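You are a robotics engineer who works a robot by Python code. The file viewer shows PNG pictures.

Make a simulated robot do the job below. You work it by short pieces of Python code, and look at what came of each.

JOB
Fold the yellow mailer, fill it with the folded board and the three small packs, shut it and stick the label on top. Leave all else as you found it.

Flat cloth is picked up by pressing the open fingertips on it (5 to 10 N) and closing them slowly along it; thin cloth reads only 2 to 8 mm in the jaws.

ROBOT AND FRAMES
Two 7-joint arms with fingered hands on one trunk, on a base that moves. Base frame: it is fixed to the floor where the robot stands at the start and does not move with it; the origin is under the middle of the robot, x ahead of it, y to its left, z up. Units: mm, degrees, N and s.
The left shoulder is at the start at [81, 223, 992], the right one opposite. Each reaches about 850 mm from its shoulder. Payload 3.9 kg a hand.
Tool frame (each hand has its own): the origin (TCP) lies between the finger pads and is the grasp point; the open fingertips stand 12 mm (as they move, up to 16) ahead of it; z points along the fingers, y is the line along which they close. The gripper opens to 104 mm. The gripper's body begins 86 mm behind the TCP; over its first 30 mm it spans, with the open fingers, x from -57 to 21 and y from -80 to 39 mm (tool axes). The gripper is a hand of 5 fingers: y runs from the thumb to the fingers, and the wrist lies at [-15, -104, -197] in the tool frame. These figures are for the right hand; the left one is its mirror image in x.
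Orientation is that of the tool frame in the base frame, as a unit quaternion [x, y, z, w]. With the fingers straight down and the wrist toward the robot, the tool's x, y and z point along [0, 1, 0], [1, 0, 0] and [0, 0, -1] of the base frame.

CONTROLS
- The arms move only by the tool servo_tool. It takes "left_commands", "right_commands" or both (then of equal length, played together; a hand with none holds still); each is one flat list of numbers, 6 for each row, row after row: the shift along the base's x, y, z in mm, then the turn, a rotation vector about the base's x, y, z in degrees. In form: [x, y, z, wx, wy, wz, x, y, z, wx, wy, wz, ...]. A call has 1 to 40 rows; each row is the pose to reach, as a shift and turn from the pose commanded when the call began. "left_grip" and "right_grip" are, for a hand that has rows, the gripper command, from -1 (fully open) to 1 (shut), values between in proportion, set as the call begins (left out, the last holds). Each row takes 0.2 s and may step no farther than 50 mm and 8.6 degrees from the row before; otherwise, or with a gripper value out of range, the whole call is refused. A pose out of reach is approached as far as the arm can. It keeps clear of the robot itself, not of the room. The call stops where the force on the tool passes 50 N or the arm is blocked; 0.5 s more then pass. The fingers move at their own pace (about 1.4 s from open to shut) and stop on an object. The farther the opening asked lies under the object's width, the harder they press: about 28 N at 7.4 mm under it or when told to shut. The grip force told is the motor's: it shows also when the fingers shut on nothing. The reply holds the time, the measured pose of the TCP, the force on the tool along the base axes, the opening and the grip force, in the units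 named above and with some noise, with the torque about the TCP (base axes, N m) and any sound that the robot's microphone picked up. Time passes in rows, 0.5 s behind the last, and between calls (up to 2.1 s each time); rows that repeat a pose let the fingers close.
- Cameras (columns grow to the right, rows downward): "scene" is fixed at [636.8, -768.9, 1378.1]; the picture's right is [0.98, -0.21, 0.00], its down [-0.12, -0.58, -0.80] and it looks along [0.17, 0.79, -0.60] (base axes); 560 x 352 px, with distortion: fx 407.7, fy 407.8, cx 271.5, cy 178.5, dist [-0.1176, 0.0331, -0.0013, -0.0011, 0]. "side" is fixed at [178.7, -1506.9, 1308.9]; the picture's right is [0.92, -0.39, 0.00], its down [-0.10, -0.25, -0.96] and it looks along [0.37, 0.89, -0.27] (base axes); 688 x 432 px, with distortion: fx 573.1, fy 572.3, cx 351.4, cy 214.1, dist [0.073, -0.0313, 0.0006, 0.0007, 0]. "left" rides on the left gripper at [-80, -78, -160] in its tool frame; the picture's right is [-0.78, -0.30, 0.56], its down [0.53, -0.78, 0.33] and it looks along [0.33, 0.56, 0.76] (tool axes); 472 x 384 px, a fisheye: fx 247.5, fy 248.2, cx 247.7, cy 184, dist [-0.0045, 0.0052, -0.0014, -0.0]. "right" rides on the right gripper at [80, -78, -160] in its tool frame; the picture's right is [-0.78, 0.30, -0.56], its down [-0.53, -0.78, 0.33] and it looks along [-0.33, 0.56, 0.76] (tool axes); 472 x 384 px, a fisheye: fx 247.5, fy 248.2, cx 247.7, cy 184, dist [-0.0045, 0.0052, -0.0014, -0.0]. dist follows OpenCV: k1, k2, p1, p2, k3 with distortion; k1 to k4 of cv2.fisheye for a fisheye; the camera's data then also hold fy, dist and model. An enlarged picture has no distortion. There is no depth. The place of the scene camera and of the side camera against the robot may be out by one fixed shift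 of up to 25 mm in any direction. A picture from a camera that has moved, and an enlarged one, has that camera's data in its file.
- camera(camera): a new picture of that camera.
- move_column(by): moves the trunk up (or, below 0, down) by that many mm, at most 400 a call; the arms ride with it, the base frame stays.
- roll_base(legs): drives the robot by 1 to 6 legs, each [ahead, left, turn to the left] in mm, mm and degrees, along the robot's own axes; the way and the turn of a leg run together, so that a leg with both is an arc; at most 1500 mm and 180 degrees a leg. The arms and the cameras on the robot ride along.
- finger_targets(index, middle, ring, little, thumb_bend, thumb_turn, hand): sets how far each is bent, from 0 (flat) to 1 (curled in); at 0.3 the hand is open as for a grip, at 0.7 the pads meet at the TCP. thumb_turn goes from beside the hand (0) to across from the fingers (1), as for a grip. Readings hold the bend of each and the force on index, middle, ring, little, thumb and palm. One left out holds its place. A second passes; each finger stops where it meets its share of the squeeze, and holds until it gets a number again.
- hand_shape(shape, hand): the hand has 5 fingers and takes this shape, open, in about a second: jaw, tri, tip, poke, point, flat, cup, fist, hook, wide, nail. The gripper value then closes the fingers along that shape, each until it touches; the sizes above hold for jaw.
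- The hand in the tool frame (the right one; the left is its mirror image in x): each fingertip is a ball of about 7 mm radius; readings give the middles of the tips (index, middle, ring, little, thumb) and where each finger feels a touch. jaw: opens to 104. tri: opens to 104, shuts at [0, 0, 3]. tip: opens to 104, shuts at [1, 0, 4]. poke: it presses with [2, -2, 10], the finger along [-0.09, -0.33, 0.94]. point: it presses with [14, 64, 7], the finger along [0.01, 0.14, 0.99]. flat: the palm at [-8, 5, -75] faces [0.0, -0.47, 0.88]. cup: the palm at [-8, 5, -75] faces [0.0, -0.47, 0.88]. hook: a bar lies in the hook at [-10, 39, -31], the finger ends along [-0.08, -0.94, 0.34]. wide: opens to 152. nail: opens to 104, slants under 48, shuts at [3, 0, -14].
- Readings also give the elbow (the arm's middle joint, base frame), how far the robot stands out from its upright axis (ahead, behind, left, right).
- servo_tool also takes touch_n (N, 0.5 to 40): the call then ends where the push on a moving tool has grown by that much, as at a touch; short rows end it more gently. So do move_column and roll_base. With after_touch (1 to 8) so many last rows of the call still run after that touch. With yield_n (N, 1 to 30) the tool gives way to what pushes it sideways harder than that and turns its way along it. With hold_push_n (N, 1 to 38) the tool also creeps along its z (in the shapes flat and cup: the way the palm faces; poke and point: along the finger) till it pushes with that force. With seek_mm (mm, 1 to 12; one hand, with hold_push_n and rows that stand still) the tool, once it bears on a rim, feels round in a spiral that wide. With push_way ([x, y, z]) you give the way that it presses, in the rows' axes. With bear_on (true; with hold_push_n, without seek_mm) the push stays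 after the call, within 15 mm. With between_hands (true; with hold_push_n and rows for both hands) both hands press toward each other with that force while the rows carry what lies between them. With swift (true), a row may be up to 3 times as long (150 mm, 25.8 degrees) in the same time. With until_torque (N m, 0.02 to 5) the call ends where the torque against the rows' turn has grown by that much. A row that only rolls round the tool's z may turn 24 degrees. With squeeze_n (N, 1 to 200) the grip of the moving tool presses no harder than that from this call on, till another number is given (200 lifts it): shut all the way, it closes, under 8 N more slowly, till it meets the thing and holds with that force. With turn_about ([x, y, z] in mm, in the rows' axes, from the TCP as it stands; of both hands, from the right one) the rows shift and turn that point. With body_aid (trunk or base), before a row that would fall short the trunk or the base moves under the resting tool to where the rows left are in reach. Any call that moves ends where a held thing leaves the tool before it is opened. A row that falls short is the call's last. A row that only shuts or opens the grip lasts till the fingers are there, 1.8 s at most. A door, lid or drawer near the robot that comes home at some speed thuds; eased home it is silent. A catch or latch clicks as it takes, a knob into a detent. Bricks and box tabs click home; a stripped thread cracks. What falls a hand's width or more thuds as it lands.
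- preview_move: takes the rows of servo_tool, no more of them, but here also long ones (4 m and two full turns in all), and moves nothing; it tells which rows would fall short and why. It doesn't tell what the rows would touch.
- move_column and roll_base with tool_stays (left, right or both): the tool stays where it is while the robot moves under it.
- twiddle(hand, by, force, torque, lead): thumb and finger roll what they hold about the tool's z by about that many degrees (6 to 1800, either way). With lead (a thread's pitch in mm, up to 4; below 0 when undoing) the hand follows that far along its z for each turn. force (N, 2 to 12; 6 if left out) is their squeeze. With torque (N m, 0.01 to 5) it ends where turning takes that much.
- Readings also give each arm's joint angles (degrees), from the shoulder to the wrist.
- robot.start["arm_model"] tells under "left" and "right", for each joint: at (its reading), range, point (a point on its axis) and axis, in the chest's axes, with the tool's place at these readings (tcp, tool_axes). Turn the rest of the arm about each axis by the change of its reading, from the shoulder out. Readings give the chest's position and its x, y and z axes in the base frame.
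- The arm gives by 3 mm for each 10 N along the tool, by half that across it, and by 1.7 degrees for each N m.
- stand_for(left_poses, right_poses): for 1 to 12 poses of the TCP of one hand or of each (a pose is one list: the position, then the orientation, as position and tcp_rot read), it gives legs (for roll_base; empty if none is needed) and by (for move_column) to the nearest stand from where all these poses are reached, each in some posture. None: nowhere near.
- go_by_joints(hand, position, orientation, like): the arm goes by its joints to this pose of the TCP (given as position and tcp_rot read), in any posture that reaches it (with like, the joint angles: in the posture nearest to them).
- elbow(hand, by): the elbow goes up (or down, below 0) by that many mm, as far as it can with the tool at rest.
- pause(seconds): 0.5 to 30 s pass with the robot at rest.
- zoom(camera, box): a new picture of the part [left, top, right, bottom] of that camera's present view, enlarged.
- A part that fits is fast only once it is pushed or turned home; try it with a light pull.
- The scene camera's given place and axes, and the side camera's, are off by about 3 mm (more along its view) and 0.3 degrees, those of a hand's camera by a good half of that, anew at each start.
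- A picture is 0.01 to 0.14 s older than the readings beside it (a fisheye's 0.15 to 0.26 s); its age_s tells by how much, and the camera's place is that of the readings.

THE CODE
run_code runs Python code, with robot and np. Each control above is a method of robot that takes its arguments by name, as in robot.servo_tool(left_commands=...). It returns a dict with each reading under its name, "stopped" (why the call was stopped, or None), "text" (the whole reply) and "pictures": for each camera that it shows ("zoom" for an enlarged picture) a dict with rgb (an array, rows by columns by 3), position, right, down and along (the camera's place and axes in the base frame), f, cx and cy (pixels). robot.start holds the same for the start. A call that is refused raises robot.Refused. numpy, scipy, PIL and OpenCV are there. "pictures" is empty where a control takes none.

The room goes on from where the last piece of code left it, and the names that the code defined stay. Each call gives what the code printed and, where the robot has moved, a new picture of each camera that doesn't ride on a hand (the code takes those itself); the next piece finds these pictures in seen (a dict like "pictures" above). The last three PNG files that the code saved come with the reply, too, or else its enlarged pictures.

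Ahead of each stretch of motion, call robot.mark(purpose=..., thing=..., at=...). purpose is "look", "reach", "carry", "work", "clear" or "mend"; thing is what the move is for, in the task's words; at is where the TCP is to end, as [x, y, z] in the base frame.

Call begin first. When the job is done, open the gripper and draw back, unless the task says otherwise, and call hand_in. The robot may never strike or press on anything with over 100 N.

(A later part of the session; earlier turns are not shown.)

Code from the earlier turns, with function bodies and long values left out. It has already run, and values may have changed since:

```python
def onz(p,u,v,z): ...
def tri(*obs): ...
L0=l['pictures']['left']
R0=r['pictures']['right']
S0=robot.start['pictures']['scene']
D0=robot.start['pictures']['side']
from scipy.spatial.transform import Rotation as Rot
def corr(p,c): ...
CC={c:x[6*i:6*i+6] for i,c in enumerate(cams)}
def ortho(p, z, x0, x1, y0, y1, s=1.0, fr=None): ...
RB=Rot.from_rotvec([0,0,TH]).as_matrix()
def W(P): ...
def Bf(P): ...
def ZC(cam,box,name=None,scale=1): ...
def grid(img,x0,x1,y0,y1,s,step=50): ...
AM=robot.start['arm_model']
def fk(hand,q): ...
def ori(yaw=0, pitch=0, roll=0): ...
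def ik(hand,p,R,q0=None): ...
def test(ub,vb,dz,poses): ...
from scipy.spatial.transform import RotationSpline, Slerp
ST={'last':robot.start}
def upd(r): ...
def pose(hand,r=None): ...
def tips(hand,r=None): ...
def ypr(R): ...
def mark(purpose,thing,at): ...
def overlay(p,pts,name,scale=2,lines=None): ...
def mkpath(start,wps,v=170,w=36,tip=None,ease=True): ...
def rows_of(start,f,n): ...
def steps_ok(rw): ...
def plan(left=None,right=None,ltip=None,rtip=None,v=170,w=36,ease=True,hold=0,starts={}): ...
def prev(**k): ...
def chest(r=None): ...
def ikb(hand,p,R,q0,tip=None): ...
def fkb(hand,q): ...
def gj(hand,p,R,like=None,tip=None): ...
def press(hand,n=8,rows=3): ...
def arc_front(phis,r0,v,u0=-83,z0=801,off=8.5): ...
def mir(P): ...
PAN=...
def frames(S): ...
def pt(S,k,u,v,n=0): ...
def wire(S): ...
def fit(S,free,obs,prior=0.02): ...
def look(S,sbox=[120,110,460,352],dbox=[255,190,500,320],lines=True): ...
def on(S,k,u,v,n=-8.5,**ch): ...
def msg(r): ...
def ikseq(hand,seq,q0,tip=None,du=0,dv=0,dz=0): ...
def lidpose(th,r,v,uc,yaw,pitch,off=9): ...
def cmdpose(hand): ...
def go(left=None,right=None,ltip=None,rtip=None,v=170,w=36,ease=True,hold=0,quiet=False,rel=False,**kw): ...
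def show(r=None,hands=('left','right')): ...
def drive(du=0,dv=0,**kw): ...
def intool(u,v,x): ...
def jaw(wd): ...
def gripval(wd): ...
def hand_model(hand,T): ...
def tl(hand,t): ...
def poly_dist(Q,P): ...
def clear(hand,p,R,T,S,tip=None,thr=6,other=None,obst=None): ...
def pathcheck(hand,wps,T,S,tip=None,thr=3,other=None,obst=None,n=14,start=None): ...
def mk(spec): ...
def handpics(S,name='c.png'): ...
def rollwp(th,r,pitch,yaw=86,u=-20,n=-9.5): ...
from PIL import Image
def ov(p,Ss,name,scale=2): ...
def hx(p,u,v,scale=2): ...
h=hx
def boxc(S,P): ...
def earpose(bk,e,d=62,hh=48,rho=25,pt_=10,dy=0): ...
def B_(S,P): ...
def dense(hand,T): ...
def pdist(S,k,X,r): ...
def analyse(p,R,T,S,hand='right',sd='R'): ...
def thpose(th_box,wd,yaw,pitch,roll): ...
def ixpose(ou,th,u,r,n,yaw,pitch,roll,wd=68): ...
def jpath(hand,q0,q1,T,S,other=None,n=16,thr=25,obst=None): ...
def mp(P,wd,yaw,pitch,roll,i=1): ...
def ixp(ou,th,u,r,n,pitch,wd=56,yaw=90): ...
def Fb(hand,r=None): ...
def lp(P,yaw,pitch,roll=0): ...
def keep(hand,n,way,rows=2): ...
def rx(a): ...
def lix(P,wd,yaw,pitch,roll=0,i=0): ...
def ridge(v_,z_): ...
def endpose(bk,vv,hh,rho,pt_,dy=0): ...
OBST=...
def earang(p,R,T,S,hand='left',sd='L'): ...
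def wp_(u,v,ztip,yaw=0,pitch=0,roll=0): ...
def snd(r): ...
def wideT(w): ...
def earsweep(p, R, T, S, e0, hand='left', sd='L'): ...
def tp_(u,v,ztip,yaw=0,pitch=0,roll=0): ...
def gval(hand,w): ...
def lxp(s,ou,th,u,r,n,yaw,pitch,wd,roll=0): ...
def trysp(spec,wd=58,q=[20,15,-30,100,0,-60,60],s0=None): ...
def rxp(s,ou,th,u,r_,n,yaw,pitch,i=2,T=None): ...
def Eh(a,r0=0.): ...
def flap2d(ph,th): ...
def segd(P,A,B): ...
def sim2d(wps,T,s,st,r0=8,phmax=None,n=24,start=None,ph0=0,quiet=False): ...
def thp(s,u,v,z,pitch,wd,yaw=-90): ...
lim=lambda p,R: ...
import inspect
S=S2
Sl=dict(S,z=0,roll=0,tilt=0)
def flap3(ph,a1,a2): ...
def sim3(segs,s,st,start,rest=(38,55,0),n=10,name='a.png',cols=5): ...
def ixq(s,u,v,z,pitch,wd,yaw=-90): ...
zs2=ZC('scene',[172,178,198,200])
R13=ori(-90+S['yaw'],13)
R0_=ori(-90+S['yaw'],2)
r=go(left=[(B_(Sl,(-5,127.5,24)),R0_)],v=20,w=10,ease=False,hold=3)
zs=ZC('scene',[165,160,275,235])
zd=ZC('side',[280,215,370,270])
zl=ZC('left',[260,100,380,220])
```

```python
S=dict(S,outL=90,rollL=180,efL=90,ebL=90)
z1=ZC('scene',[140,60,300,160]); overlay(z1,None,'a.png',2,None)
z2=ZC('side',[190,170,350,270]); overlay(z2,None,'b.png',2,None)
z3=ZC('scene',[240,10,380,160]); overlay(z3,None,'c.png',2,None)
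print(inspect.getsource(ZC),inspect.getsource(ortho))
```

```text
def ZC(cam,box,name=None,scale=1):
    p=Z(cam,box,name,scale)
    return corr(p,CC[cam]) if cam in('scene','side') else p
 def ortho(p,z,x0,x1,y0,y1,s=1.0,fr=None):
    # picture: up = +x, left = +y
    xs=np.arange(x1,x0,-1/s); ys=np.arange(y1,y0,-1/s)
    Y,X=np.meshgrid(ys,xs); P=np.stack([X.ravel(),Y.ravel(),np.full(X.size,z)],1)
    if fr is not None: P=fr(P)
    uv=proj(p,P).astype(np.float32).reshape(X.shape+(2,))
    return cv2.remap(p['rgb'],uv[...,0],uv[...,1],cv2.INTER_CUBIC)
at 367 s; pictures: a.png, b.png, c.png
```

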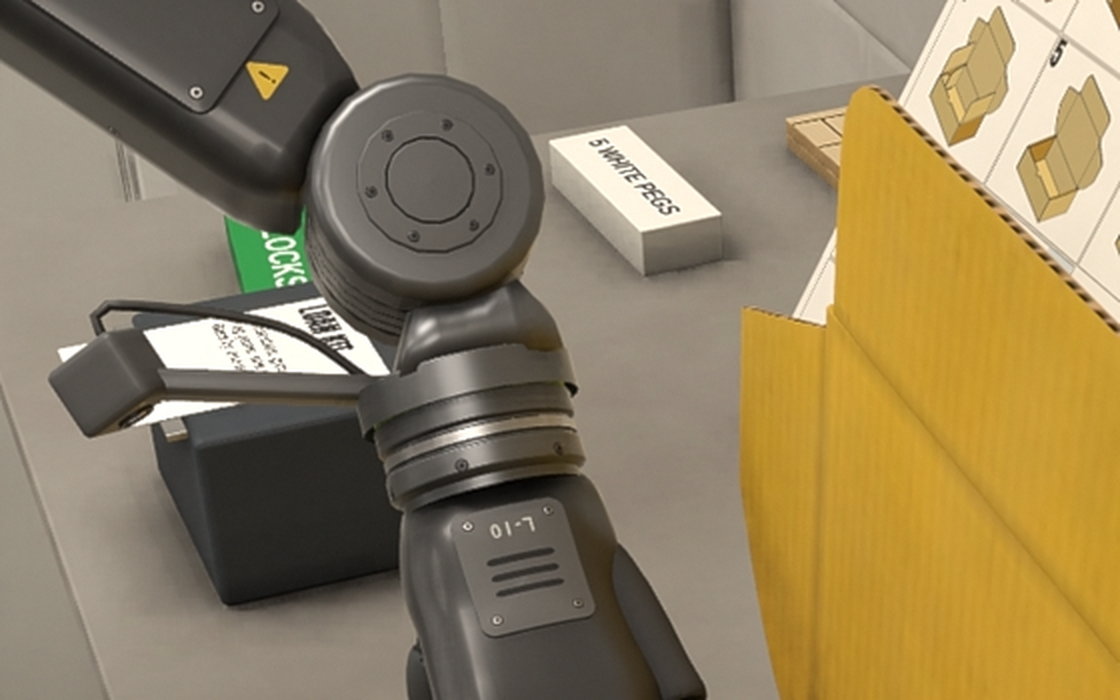

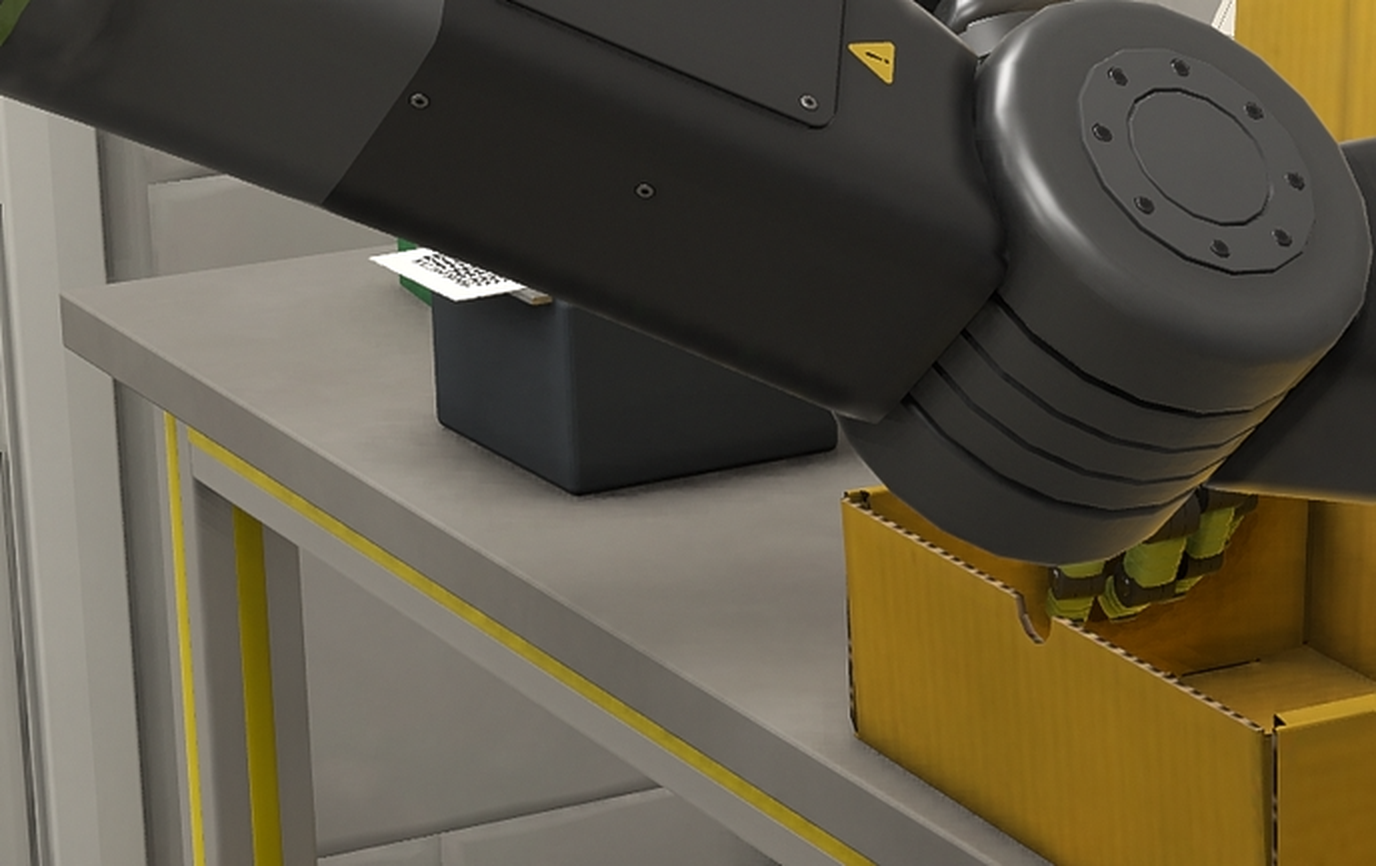

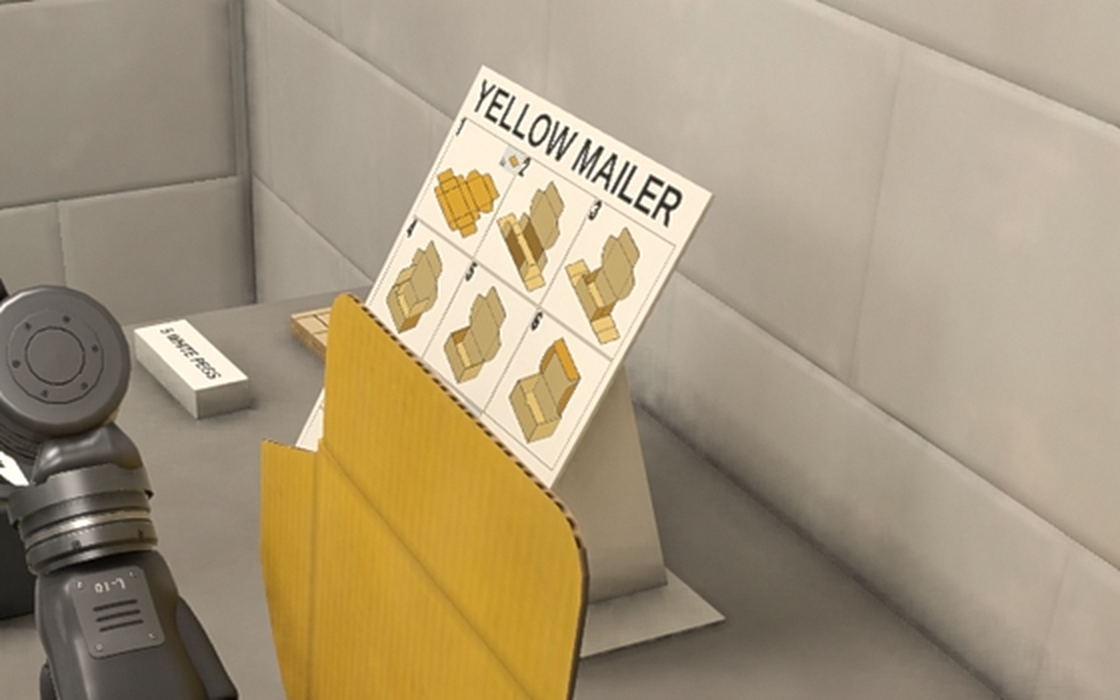

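```python
print(ST['last']['text'][:2500])
print(PAN['wL'],PAN['tuck'],PAN['lid'])
print(OBST)
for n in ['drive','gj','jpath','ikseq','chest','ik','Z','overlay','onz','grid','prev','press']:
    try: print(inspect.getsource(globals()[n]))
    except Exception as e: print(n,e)
Image.fromarray(np.hstack([L0['rgb'],R0['rgb']])).resize((1888,768)).save('a.png')
Image.fromarray(S0['rgb']).resize((1120,704)).save('b.png')
Image.fromarray(D0['rgb']).resize((1376,864)).save('c.png')
```

```text
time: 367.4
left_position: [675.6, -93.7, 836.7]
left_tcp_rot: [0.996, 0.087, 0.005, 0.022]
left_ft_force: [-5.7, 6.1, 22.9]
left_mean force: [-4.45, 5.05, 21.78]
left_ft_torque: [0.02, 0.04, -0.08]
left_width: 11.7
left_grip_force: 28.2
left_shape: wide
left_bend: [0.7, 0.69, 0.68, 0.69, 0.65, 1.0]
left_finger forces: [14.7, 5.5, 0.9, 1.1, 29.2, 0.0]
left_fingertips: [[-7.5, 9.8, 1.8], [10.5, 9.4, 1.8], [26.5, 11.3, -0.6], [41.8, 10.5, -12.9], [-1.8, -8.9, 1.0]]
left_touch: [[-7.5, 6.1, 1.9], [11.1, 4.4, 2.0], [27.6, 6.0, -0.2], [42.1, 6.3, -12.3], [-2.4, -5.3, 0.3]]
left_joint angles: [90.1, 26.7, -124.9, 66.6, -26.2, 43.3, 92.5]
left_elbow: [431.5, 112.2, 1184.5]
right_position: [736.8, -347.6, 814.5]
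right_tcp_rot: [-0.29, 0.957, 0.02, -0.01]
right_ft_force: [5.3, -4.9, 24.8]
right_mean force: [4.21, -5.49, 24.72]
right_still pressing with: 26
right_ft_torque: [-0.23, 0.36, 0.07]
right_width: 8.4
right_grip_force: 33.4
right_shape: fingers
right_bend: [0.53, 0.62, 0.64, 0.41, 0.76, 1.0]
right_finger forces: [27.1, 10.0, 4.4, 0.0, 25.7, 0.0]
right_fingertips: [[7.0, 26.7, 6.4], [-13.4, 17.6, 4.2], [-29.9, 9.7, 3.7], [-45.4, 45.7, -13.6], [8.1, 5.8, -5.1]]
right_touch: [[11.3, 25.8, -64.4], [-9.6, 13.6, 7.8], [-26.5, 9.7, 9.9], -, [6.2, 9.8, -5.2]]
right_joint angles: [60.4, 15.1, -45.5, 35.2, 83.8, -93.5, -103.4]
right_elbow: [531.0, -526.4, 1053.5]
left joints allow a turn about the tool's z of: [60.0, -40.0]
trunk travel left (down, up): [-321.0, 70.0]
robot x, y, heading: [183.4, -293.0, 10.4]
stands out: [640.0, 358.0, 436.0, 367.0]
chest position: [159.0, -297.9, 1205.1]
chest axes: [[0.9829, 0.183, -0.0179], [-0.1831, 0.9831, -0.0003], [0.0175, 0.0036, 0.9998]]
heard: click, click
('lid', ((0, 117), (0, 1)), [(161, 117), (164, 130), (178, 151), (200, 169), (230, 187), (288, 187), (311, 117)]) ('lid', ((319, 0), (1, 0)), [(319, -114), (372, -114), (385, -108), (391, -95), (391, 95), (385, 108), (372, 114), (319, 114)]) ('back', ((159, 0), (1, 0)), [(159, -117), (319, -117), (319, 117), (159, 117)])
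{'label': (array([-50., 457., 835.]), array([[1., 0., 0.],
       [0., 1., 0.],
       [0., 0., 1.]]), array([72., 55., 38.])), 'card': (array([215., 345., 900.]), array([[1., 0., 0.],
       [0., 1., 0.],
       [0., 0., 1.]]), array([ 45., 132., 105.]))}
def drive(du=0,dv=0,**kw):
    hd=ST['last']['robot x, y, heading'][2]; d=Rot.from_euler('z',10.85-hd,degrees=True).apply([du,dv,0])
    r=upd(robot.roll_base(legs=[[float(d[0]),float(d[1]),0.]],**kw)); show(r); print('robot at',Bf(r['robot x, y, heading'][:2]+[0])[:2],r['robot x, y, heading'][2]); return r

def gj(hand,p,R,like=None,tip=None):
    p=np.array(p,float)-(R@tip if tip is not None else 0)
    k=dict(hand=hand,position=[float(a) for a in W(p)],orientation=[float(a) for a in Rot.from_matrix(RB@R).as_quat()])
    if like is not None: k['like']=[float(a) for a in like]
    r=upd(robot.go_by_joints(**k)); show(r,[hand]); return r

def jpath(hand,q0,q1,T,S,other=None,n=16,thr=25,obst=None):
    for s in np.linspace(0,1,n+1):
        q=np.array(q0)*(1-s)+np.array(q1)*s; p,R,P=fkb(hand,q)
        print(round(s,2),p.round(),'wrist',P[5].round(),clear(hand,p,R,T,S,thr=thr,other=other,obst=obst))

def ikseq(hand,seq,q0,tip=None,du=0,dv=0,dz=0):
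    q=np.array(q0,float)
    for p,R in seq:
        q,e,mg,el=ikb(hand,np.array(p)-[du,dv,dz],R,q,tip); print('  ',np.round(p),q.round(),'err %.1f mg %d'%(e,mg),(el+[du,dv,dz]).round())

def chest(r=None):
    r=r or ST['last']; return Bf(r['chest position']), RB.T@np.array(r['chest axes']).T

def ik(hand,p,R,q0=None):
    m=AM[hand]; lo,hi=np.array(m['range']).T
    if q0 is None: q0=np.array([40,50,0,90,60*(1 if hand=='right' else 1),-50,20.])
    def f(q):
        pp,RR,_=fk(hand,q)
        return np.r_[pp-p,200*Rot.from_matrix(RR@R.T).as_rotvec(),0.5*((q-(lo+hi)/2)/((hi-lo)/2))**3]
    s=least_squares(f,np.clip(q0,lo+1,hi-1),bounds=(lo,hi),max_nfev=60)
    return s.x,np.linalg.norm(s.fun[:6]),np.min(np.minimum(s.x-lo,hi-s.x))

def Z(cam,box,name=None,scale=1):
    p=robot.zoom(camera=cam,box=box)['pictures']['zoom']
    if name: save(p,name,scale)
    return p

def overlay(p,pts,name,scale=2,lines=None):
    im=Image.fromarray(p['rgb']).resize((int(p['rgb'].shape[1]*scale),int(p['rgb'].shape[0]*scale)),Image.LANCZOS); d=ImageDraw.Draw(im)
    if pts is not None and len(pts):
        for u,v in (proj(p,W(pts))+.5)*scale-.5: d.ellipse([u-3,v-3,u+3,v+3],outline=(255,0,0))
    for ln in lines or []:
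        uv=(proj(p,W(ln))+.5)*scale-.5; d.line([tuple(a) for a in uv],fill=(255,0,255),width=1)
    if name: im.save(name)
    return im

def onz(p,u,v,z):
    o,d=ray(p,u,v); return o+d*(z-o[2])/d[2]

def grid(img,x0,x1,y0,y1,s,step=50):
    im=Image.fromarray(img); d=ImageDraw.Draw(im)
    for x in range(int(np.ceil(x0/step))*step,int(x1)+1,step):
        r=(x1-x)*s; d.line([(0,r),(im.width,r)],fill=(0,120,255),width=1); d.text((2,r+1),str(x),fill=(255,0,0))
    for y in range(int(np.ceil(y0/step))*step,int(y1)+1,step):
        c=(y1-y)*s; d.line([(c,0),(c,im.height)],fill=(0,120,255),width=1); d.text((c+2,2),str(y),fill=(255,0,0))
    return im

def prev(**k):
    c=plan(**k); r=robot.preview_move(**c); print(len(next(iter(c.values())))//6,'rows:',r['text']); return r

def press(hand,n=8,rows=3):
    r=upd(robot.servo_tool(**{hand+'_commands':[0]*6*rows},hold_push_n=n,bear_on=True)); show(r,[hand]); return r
at 367 s; pictures: a.png, b.png, c.png
```

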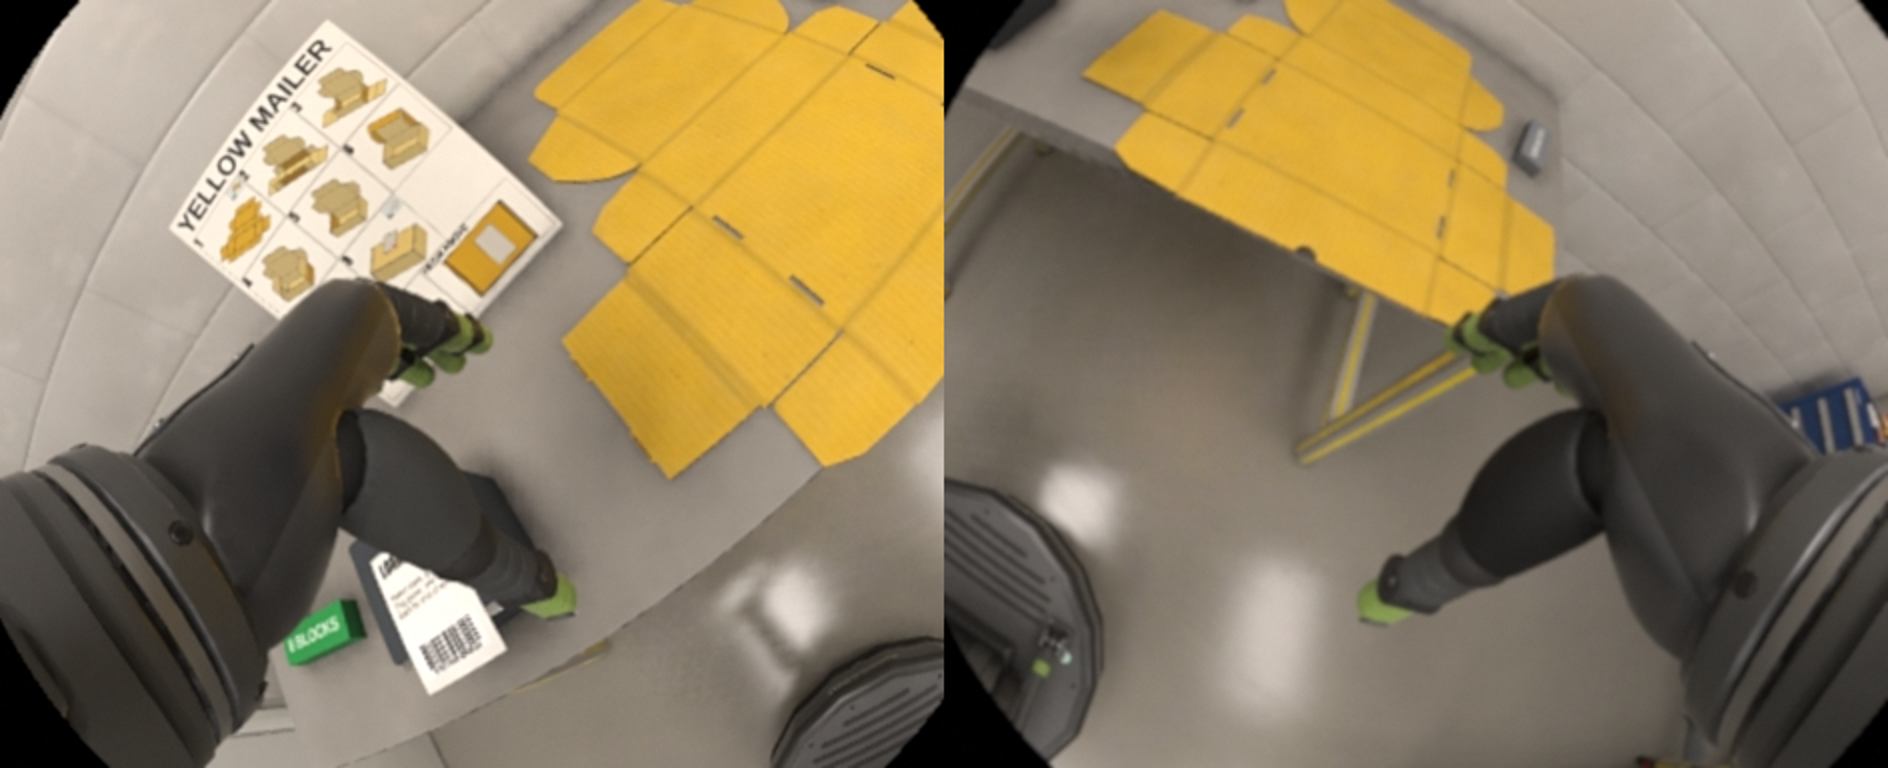

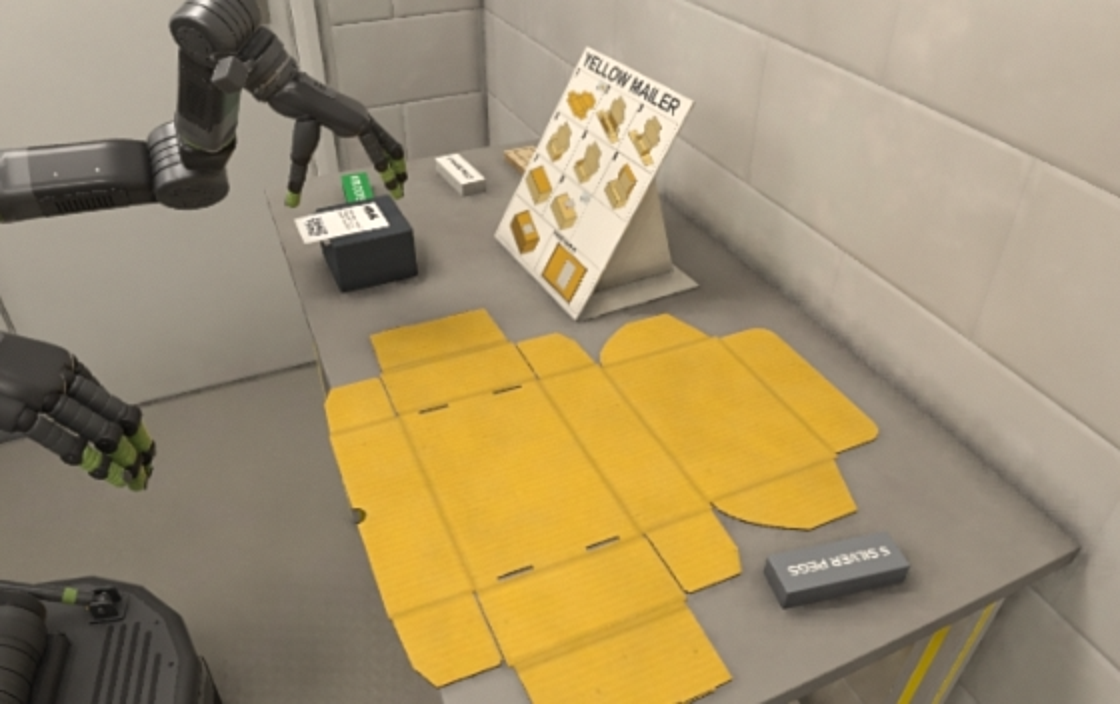

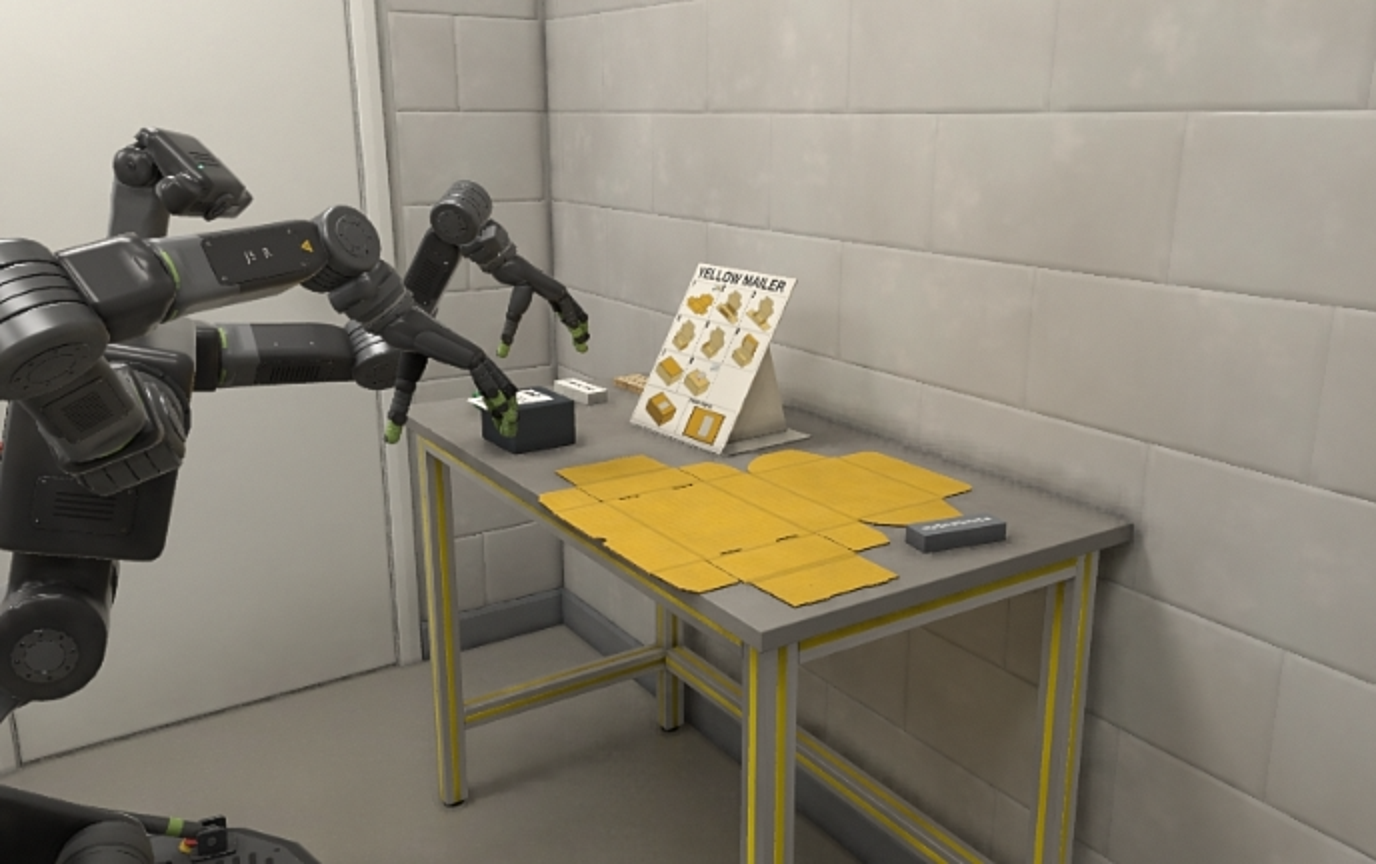

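```python
print(AM['left']['range'],AM['right']['range'])
print('start q',robot.start.get('left_joint angles'),robot.start.get('right_joint angles'))
Dc=corr(D0,CC['side']); Sc=corr(S0,CC['scene'])
print('room corner',Bf(onz(Dc,281.5,311,0)),'left wall',Bf(onz(Dc,205,331,0)),Bf(onz(Dc,20,385,0)))
def P3(p,x,y,z): 
    _,u,v=h(p,x,y); return Bf(onz(p,u,v,z))
def hgt(p,bot,top):
    B0=P3(p,*bot,799.5); zs_=np.arange(800,900,.25); d=[np.linalg.norm(P3(p,*top,z)[:2]-B0[:2]) for z in zs_]; return B0.round(1),zs_[int(np.argmin(d))]-799.5,round(min(d),1)
print('white',hgt(z1,(644,276),(641,231)),hgt(z1,(721,261),(721,215)),hgt(z1,(552,182),(549,140)))
for c_ in ((641,231),(721,215),(626,125),(549,140)): print(P3(z1,*c_,799.5+25).round(1))
print('board',hgt(z1,(788,150),(787,118)))
for c_ in ((787,118),(845,107),(838,160)): print(P3(z1,*c_,799.5+18).round(1))
z4=ZC('scene',[370,250,470,315]); overlay(z4,None,'a.png',2,None)
z5=ZC('side',[440,245,515,290]); overlay(z5,None,'b.png',2,None)
z6=ZC('scene',[240,62,280,90]); overlay(z6,None,'c.png',2,None)
```

```text
[[-66.0, 170.0], [-23.0, 147.0], [-147.0, 147.0], [2.0, 144.0], [-164.0, 164.0], [-115.0, 115.0], [-172.0, 172.0]] [[-66.0, 170.0], [-23.0, 147.0], [-147.0, 147.0], [2.0, 144.0], [-164.0, 164.0], [-115.0, 115.0], [-172.0, 172.0]]
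start q [95.9, 14.7, -39.1, 89.6, 40.1, -115.2, 42.2] [32.6, 120.9, 11.0, 130.0, 107.3, -64.0, 44.1]
room corner [ 458.4 1365.     0. ] left wall [  41.3 1368.8    0. ] [-743.4 1332.5    0. ]
white (array([156.5, 621.2, 799.5]), np.float64(23.0), np.float64(0.2)) (array([195.7, 622.1, 799.5]), np.float64(23.75), np.float64(1.1)) (array([148. , 742.8, 799.5]), np.float64(22.5), np.float64(0.3))
[155.3 617.1 824.5]
[195.8 619.  824.5]
[188.1 739.6 824.5]
[146.8 736.9 824.5]
board (array([272.3, 732.9, 799.5]), np.float64(17.5), np.float64(0.2))
[271.8 731.5 817.5]
[304.6 733.1 817.5]
[276.3 671.7 817.5]
at 367 s; pictures: a.png, b.png, c.png
```

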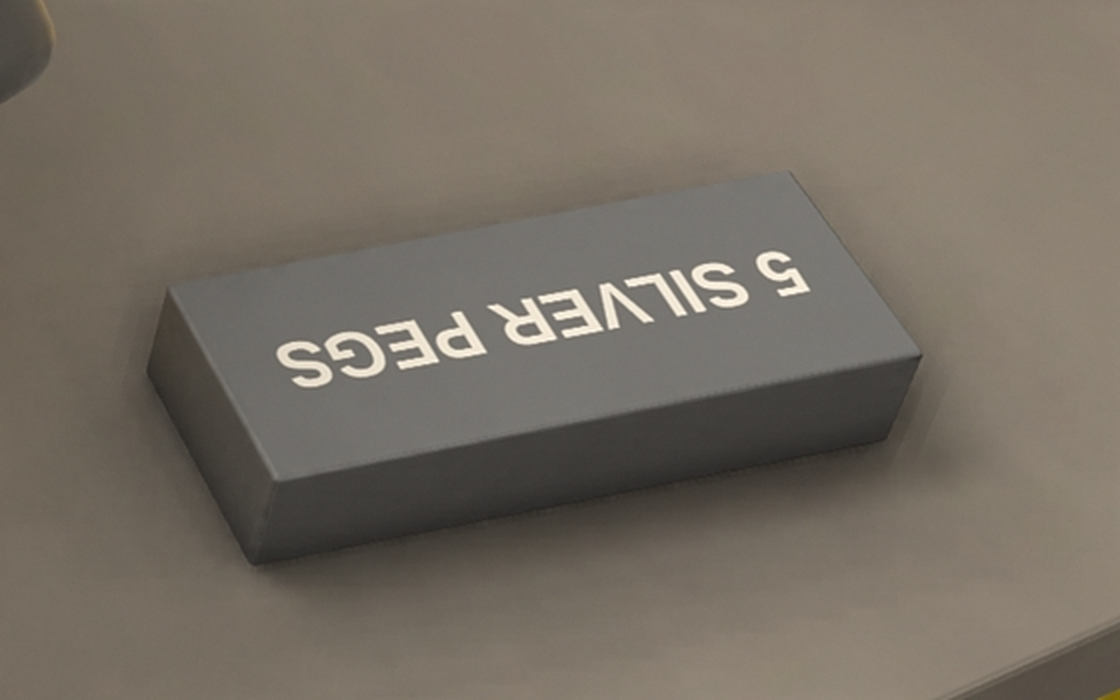

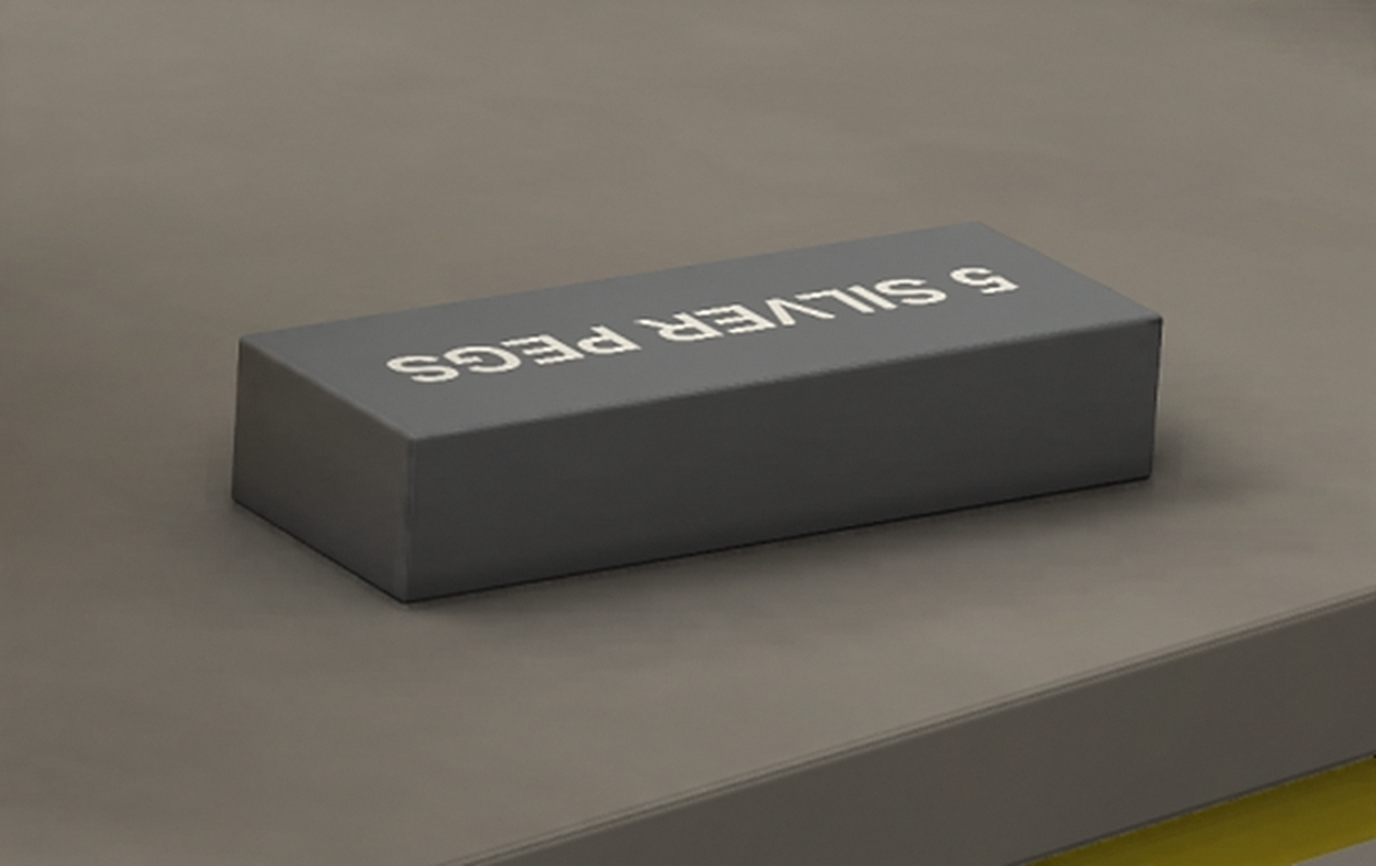

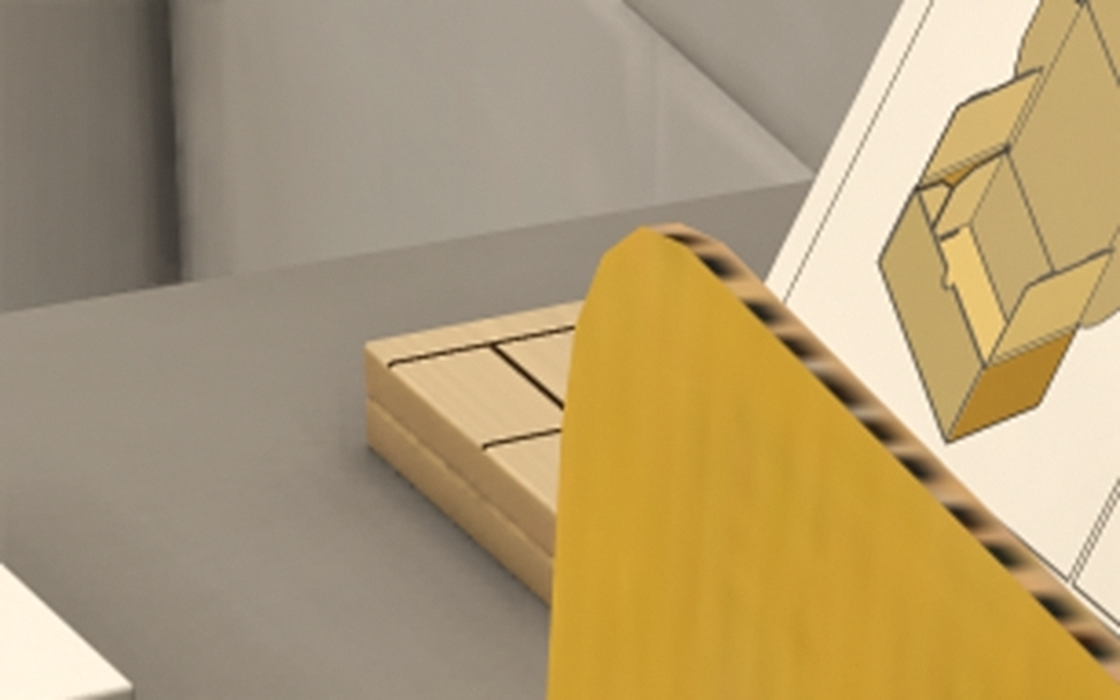

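```python
C4=[]
for s_,d_ in (((168,287),(240,338)),((274,480),(413,440)),((922,354),(1162,317)),((791,170),(979,222))):
    X,e=tri(h(z4,*s_),h(z5,*d_)); C4.append(Bf(X)); print(Bf(X).round(1),e,P3(z4,*s_,823.5).round(1))
C4=np.array([P3(z4,*s_,823.5) for s_ in ((168,287),(274,480),(922,354),(791,170))])
SIL=dict(c=C4.mean(0),yaw=np.degrees(np.arctan2(*(C4[2]+C4[3]-C4[0]-C4[1])[[1,0]])),L=np.linalg.norm(C4[2]-C4[1]),Wd=np.linalg.norm(C4[0]-C4[1])); print(SIL)
print([P3(z6,*c_,817.5).round(1) for c_ in ((366,343),(580,301),(555,520),(392,364),(494,346),(486,445))])
def PP(p,R): return [float(a) for a in W(p)]+[float(a) for a in Rot.from_matrix(RB@R).as_quat()]
for bx in ((-45,-14),(-10,170),(20,170)):
    Lp=[PP((330,630,810),ori(0,0)),PP((172,680,812),ori(0,0)),PP((-5,675,812),ori(0,0)),PP((bx[0],bx[1],815),ori(0,0)),PP((bx[0],bx[1],920),ori(0,0)),PP((bx[0],bx[1],835),ori(-90,0)),PP((bx[0],bx[1]+72,920),ori(-90,0))]
    Rp=[PP((213,-238,812),ori(82,0)),PP((bx[0],bx[1]-72,835),ori(90,0)),PP((bx[0],bx[1]-72,920),ori(90,0))]
    r=robot.stand_for(left_poses=Lp,right_poses=Rp); print(bx,r['text'][:600])
```

```text
[ 160.8 -209.3  823.4] [0.2, 0.2] [ 160.5 -209.2  823.5]
[ 153.3 -249.4  823.1] [0.5, 0.5] [ 152.7 -249.4  823.5]
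[ 270.2 -271.8  823.5] [0.5, 0.5] [ 269.7 -271.5  823.5]
[ 278.4 -231.2  823.4] [0.4, 0.4] [ 278.  -231.   823.5]
{'c': array([ 215.2, -240.3,  823.5]), 'yaw': np.float64(-10.608115786047549), 'L': np.float64(119.07242215260642), 'Wd': np.float64(40.876105627939836)}
[array([271.4, 730.5, 817.5]), array([305.4, 732.6, 817.5]), array([273.4, 661.9, 817.5]), array([272.1, 721.9, 817.5]), array([287.9, 722.2, 817.5]), array([274. , 689.7, 817.5])]
(-45, -14) legs: [[300.0, 150.0, 0.0], [0.0, 0.0, -15.0]]
by: -100.0
(-10, 170) legs: [[225.0, 150.0, 0.0]]
by: -200.0
(20, 170) legs: [[300.0, 150.0, 0.0]]
by: -100.0
at 367 s; pictures: scene, side
```

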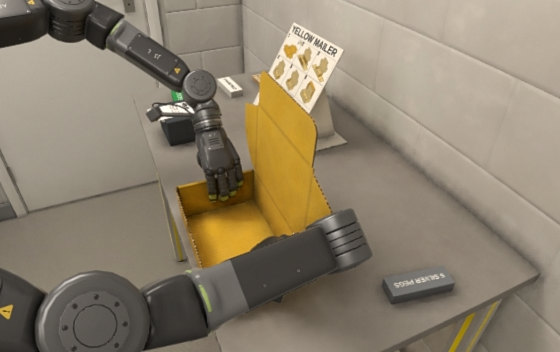

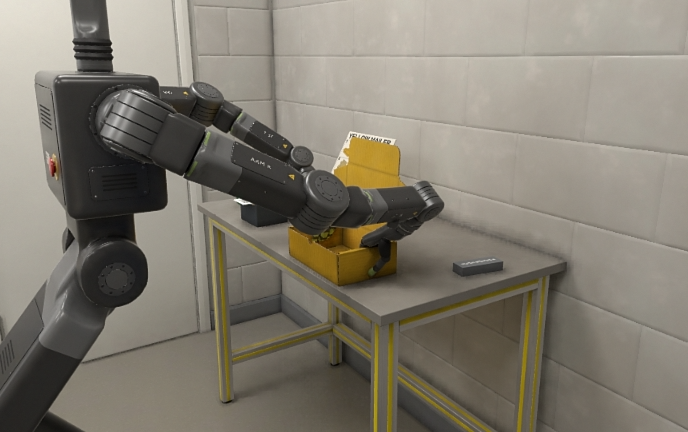

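```python
def pv(hand,wps,sub=3,full=False,other=None):
    st=cmdpose(hand); rows=[]; prevp=st
    for p,R in wps:
        sl=Slerp([0,1],Rot.from_matrix(np.array([prevp[1],R])))
        for s_ in np.arange(1,sub+1)/sub:
            pp=prevp[0]*(1-s_)+np.array(p)*s_; RR_=sl(s_).as_matrix()
            rows.append(np.r_[RB@(pp-st[0]),RB@Rot.from_matrix(RR_@st[1].T).as_rotvec(degrees=True)])
        prevp=(np.array(p,float),R)
    t=robot.preview_move(**{hand+'_commands':[round(float(x),2) for x in np.ravel(rows)]})['text']
    print(hand,len(rows),t if full else '\n'.join(l for l in t.split('\n') if 'fingertips' not in l)[:900]); return t
d1=np.array([40,170,0.]); d2=np.array([248,170,0.])
A=lambda p,y,pc=0,d=d2:(np.array(p,float)-d,ori(y,pc))
bx=np.array([-5,156])
Lw=[A((-7,283,910),-90,2,d1),A((-20,450,970),-45,5,d1),A((20,630,950),0,8,d1),A((316,640,890),2,0),A((316,640,809),2,0),A((300,640,900),2,0),A((60,600,930),0),A((-5,380,930),0),A((-5,156,920),0),A((-5,156,815),0)]
t=pv('left',Lw,full=True)
Rw=[A((6,23,920),113,3,d1),A((-10,-120,940),95,3,d1),A((7,-240,900),80,0,d1),A((215,-240,812),79.4),A((200,-230,880),80),A((0,-100,930),90),A((-5,84,920),90),A((-5,84,835),90)]
t=pv('right',Rw)
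```

```text
left 30 left hand would fall short: row 23, 24, 25, 26, 27, 28, 29, 30 (row 23: joint 4, 5, 7 at its end (1 is at the shoulder); short by 11.0 mm and 1.0 degrees; another posture of the arm reaches the last pose; with body_aid the robot looks for a place from which the rows are in reach)
left fingertips at the last pose, as now bent (base frame): [[507.0, -264.0, 813.0], [505.0, -246.0, 813.0], [503.0, -229.0, 816.0], [500.0, -214.0, 827.0], [489.0, -261.0, 814.0]]
right 24 every row is in reach
at 367 s; pictures: scene, side
```

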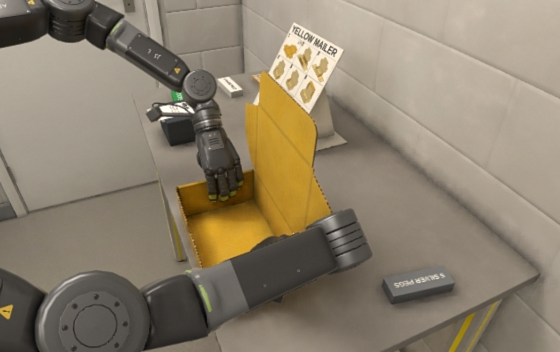

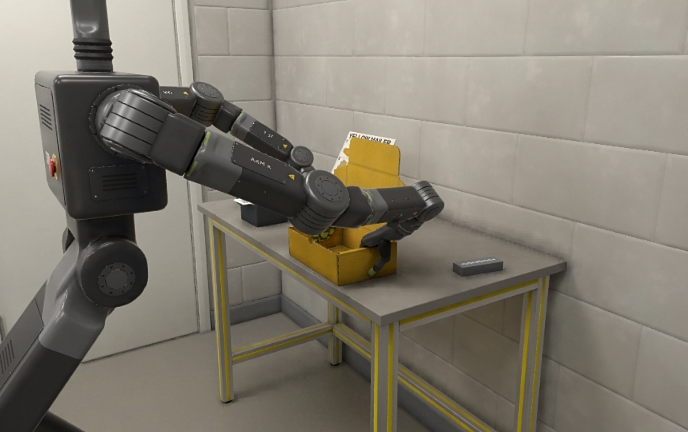

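```python
d1=np.array([85,170,0.]); d2=np.array([248,170,0.])
A=lambda p,y,pc=0,d=d2:(np.array(p,float)-d,ori(y,pc))
q0=list(ST['last']['left_joint angles'])
print('flipped'); Lw=[A((38,283,910),-90,2,d1),A((20,450,970),-45,5,d1),A((100,630,950),0,8,d1),A((316,640,890),2,0),A((316,640,809),2,0),A((300,640,900),2,0),A((90,590,915),0),A((40,400,915),0),A((40,156,910),0),A((40,156,815),0),A((40,156,920),-90),A((40,156,835),-90)]
ikseq('left',Lw,q0)
print('normal'); ikseq('left',Lw[2:],[30,50,0,90,60,-50,20.])
print('normal back'); ikseq('left',Lw[2::-1],[30,50,0,90,60,-50,20.])
```

```text
flipped
   [-47. 113. 910.] [  89.   33. -106.   73.  -48.   52.  112.] err 0.0 mg 40 [-267.  394. 1190.]
   [-65. 280. 970.] [  93.   66. -102.   99.  -78.   40.  162.] err 0.0 mg 9 [-400.  524. 1207.]
   [ 15. 460. 950.] [ 116.   57. -147.   74.  -54.   17.  172.] err 22.0 mg 0 [-376.  503. 1267.]
   [ 68. 470. 890.] [ 101.   41. -147.   52.  -42.   22.  172.] err 0.0 mg 0 [-300.  441. 1232.]
   [ 68. 470. 809.] [  81.   41. -123.   40.  -56.   23.  171.] err 0.0 mg 1 [-300.  435. 1150.]
   [ 52. 470. 900.] [ 104.   45. -147.   57.  -44.   22.  172.] err 5.7 mg 0 [-314.  455. 1243.]
   [-158.  420.  915.] [ 127.   89. -147.  101.  -77.   31.  172.] err 64.6 mg 0 [-530.  561. 1199.]
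   [-208.  230.  915.] [ 113.   76. -147.  116.  -63.    9.  172.] err 129.7 mg 0 [-463.  549. 1222.]
   [-208.  -14.  910.] [  95.   10. -113.  120.   48.  -85.  120.] err 0.0 mg 23 [-227.  269. 1222.]
   [-208.  -14.  815.] [  71.   13. -108.  112.   27.  -89.  110.] err 0.0 mg 25 [-252.  289. 1086.]
   [-208.  -14.  920.] [  87.   30. -102.  109.   91.  -42.  -14.] err 0.0 mg 34 [-260.  379. 1182.]
   [-208.  -14.  835.] [ 67.  29. -92. 103.  78. -46. -19.] err 0.0 mg 41 [-282.  375. 1084.]
normal
   [ 15. 460. 950.] [ 42.  55. -26.  81.  54. -59.   9.] err 0.0 mg 55 [-412.  497. 1069.]
   [ 68. 470. 890.] [ 57.  43. -38.  52.  55. -57.  -2.] err 0.0 mg 49 [-338.  446. 1077.]
   [ 68. 470. 809.] [ 54.  38. -39.  40.  58. -46.  -9.] err 0.0 mg 37 [-330.  423. 1054.]
   [ 52. 470. 900.] [ 56.  48. -42.  59.  58. -57.   3.] err 0.0 mg 56 [-355.  466. 1084.]
   [-158.  420.  915.] [ 24.  88. -39. 117.  56. -46.  42.] err 0.0 mg 27 [-528.  561. 1187.]
   [-208.  230.  915.] [ 43.  64. -60. 139.  32. -82.  70.] err 0.0 mg 4 [-438.  520. 1093.]
   [-208.  -14.  910.] [  88.   12. -107.  120.   44.  -91.  114.] err 0.0 mg 23 [-230.  283. 1180.]
   [-208.  -14.  815.] [  65.   15. -103.  112.   23.  -92.  104.] err 0.0 mg 23 [-265.  297. 1060.]
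   [-208.  -14.  920.] [ 82.  31. -95. 109.  87. -47. -14.] err 0.0 mg 34 [-265.  382. 1156.]
   [-208.  -14.  835.] [ 55.  28. -77. 103.  72. -57. -23.] err 0.0 mg 41 [-309.  371. 1034.]
normal back
   [ 15. 460. 950.] [ 42.  55. -26.  81.  54. -59.   9.] err 0.0 mg 55 [-412.  497. 1069.]
   [-65. 280. 970.] [ 45.  56. -35.  99.  80. -67. -18.] err 0.0 mg 44 [-406.  498. 1076.]
   [-47. 113. 910.] [ 66.  31. -64.  73.  98. -72. -58.] err 0.0 mg 43 [-287.  387. 1089.]
at 367 s; pictures: none, as the robot has not moved
```

```python
OB1={k:(c-d1,R_b,hs) for k,(c,R_b,hs) in OBST.items()}
OB1['card']=(np.array([260.,345,960])-d1,np.eye(3),np.array([88,132,165.]))
for pa in (A((30,283,930),-90,2,d1),A((10,330,960),-80,10,d1)):
    qa=ikb('left',*pa,q0)[0]; qb=ikb('left',*A((110,630,930),0,8,d1),[42,55,-26,81,54,-59,9])[0]
    print(qa.round(),qb.round()); jpath('left',qa,qb,jaw(40),S,n=10,thr=40,obst=OB1)
```

```text
[  91.   35. -105.   77.  -50.   53.  115.] [ 45.  56. -34.  77.  56. -54.   9.]
0.0 [-55. 113. 930.] wrist [ -40.  224. 1124.] 
0.1 [-22.  75. 966.] wrist [ -41.  236. 1120.] lid/little2 16, tuck/little1 20, wL/palm 32
0.2 [  21.   67. 1008.] wrist [ -42.  252. 1116.] lid/ring2 -7, tuck/little1 -10, wL/thumb2 21, card/little2 20
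0.3 [  67.   90. 1045.] wrist [ -44.  272. 1113.] lid/thumb2 6, tuck/index1 -10, wL/thumb2 -0, card/little1 -9
0.4 [ 108.  140. 1067.] wrist [ -47.  295. 1110.] card/index1 -9
0.5 [ 137.  207. 1070.] wrist [ -52.  321. 1108.] card/thumb2 -10
0.6 [ 148.  279. 1054.] wrist [ -58.  350. 1106.] card/palm -15
0.7 [ 139.  346. 1024.] wrist [ -67.  380. 1105.] card/index1 14
0.8 [113. 401. 989.] wrist [ -78.  411. 1106.] 
0.9 [ 73. 439. 955.] wrist [ -91.  443. 1107.] 
1.0 [ 25. 460. 930.] wrist [-106.  475. 1111.] 
[ 87.  50. -96.  89. -53.  49. 121.] [ 45.  56. -34.  77.  56. -54.   9.]
0.0 [-75. 160. 960.] wrist [ -84.  298. 1136.] 
0.1 [ -36.  133. 1001.] wrist [ -81.  306. 1136.] lid/little2 36, tuck/little2 39, wL/little2 31
0.2 [   9.  133. 1044.] wrist [ -79.  317. 1135.] lid/middle2 23, tuck/ring2 17, wL/middle2 28, card/little2 32
0.3 [  54.  158. 1079.] wrist [ -78.  330. 1134.] tuck/index2 29, wL/thumb2 38, card/little2 -7
0.4 [  92.  204. 1099.] wrist [ -77.  346. 1132.] card/index2 -8
0.5 [ 119.  263. 1099.] wrist [ -78.  364. 1129.] card/thumb2 -9
0.6 [ 131.  325. 1081.] wrist [ -80.  383. 1126.] card/index2 -5
0.7 [ 125.  381. 1048.] wrist [ -84.  404. 1123.] 
0.8 [ 103.  424. 1006.] wrist [ -90.  427. 1119.] 
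0.9 [ 69. 450. 964.] wrist [ -97.  450. 1115.] 
1.0 [ 25. 460. 930.] wrist [-106.  475. 1111.]
at 367 s; pictures: none, as the robot has not moved
```

```python
for pa,pb in ((A((-10,520,960),-65,8,d1),A((120,650,930),0,8,d1)),(A((-30,560,960),-70,12,d1),A((130,660,940),0,12,d1))):
    qa=ikb('left',*pa,[91,35,-105,77,-50,53,115])[0]; qb=ikb('left',*pb,[42,55,-26,81,54,-59,9])[0]
    print(qa.round(),qb.round()); jpath('left',qa,qb,jaw(60),S,n=10,thr=50,obst=OB1)
    pv('left',[A((38,283,905),-90,2,d1),A((20,380,950),-80,6,d1),pa])
```

```text
[ 84.  71. -93.  87. -51.  55. 115.] [ 46.  54. -31.  72.  58. -54.   3.]
0.0 [-95. 350. 960.] wrist [-137.  475. 1141.] 
0.1 [ -38.  322. 1002.] wrist [-127.  470. 1145.] 
0.2 [  13.  315. 1048.] wrist [-118.  466. 1148.] card/little2 30
0.3 [  58.  329. 1089.] wrist [-111.  463. 1150.] card/middle2 1
0.4 [  92.  360. 1115.] wrist [-104.  462. 1150.] card/index2 25
0.5 [ 114.  402. 1121.] wrist [ -99.  462. 1149.] 
0.6 [ 124.  445. 1104.] wrist [ -95.  465. 1145.] 
0.7 [ 119.  479. 1069.] wrist [ -93.  469. 1140.] 
0.8 [ 101.  497. 1022.] wrist [ -92.  476. 1132.] 
0.9 [ 72. 497. 973.] wrist [ -93.  485. 1123.] 
1.0 [ 35. 480. 930.] wrist [ -96.  495. 1111.] 
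left 9 every row is in reach
[ 74.  75. -81.  81. -45.  65. 102.] [ 46.  54. -31.  71.  59. -50.   1.]
0.0 [-115.  390.  960.] wrist [-150.  530. 1131.] 
0.1 [ -53.  366. 1001.] wrist [-140.  522. 1135.] 
0.2 [   2.  361. 1045.] wrist [-131.  515. 1138.] 
0.3 [  48.  375. 1085.] wrist [-123.  510. 1139.] card/index2 41
0.4 [  82.  405. 1111.] wrist [-116.  505. 1139.] 
0.5 [ 105.  443. 1118.] wrist [-110.  502. 1138.] 
0.6 [ 115.  480. 1103.] wrist [-105.  499. 1136.] 
0.7 [ 113.  508. 1071.] wrist [-102.  499. 1132.] 
0.8 [ 100.  520. 1027.] wrist [ -99.  499. 1127.] 
0.9 [ 77. 513. 981.] wrist [ -98.  502. 1120.] 
1.0 [ 45. 490. 940.] wrist [ -98.  505. 1111.] 
left 9 every row is in reach
at 367 s; pictures: scene, side
```

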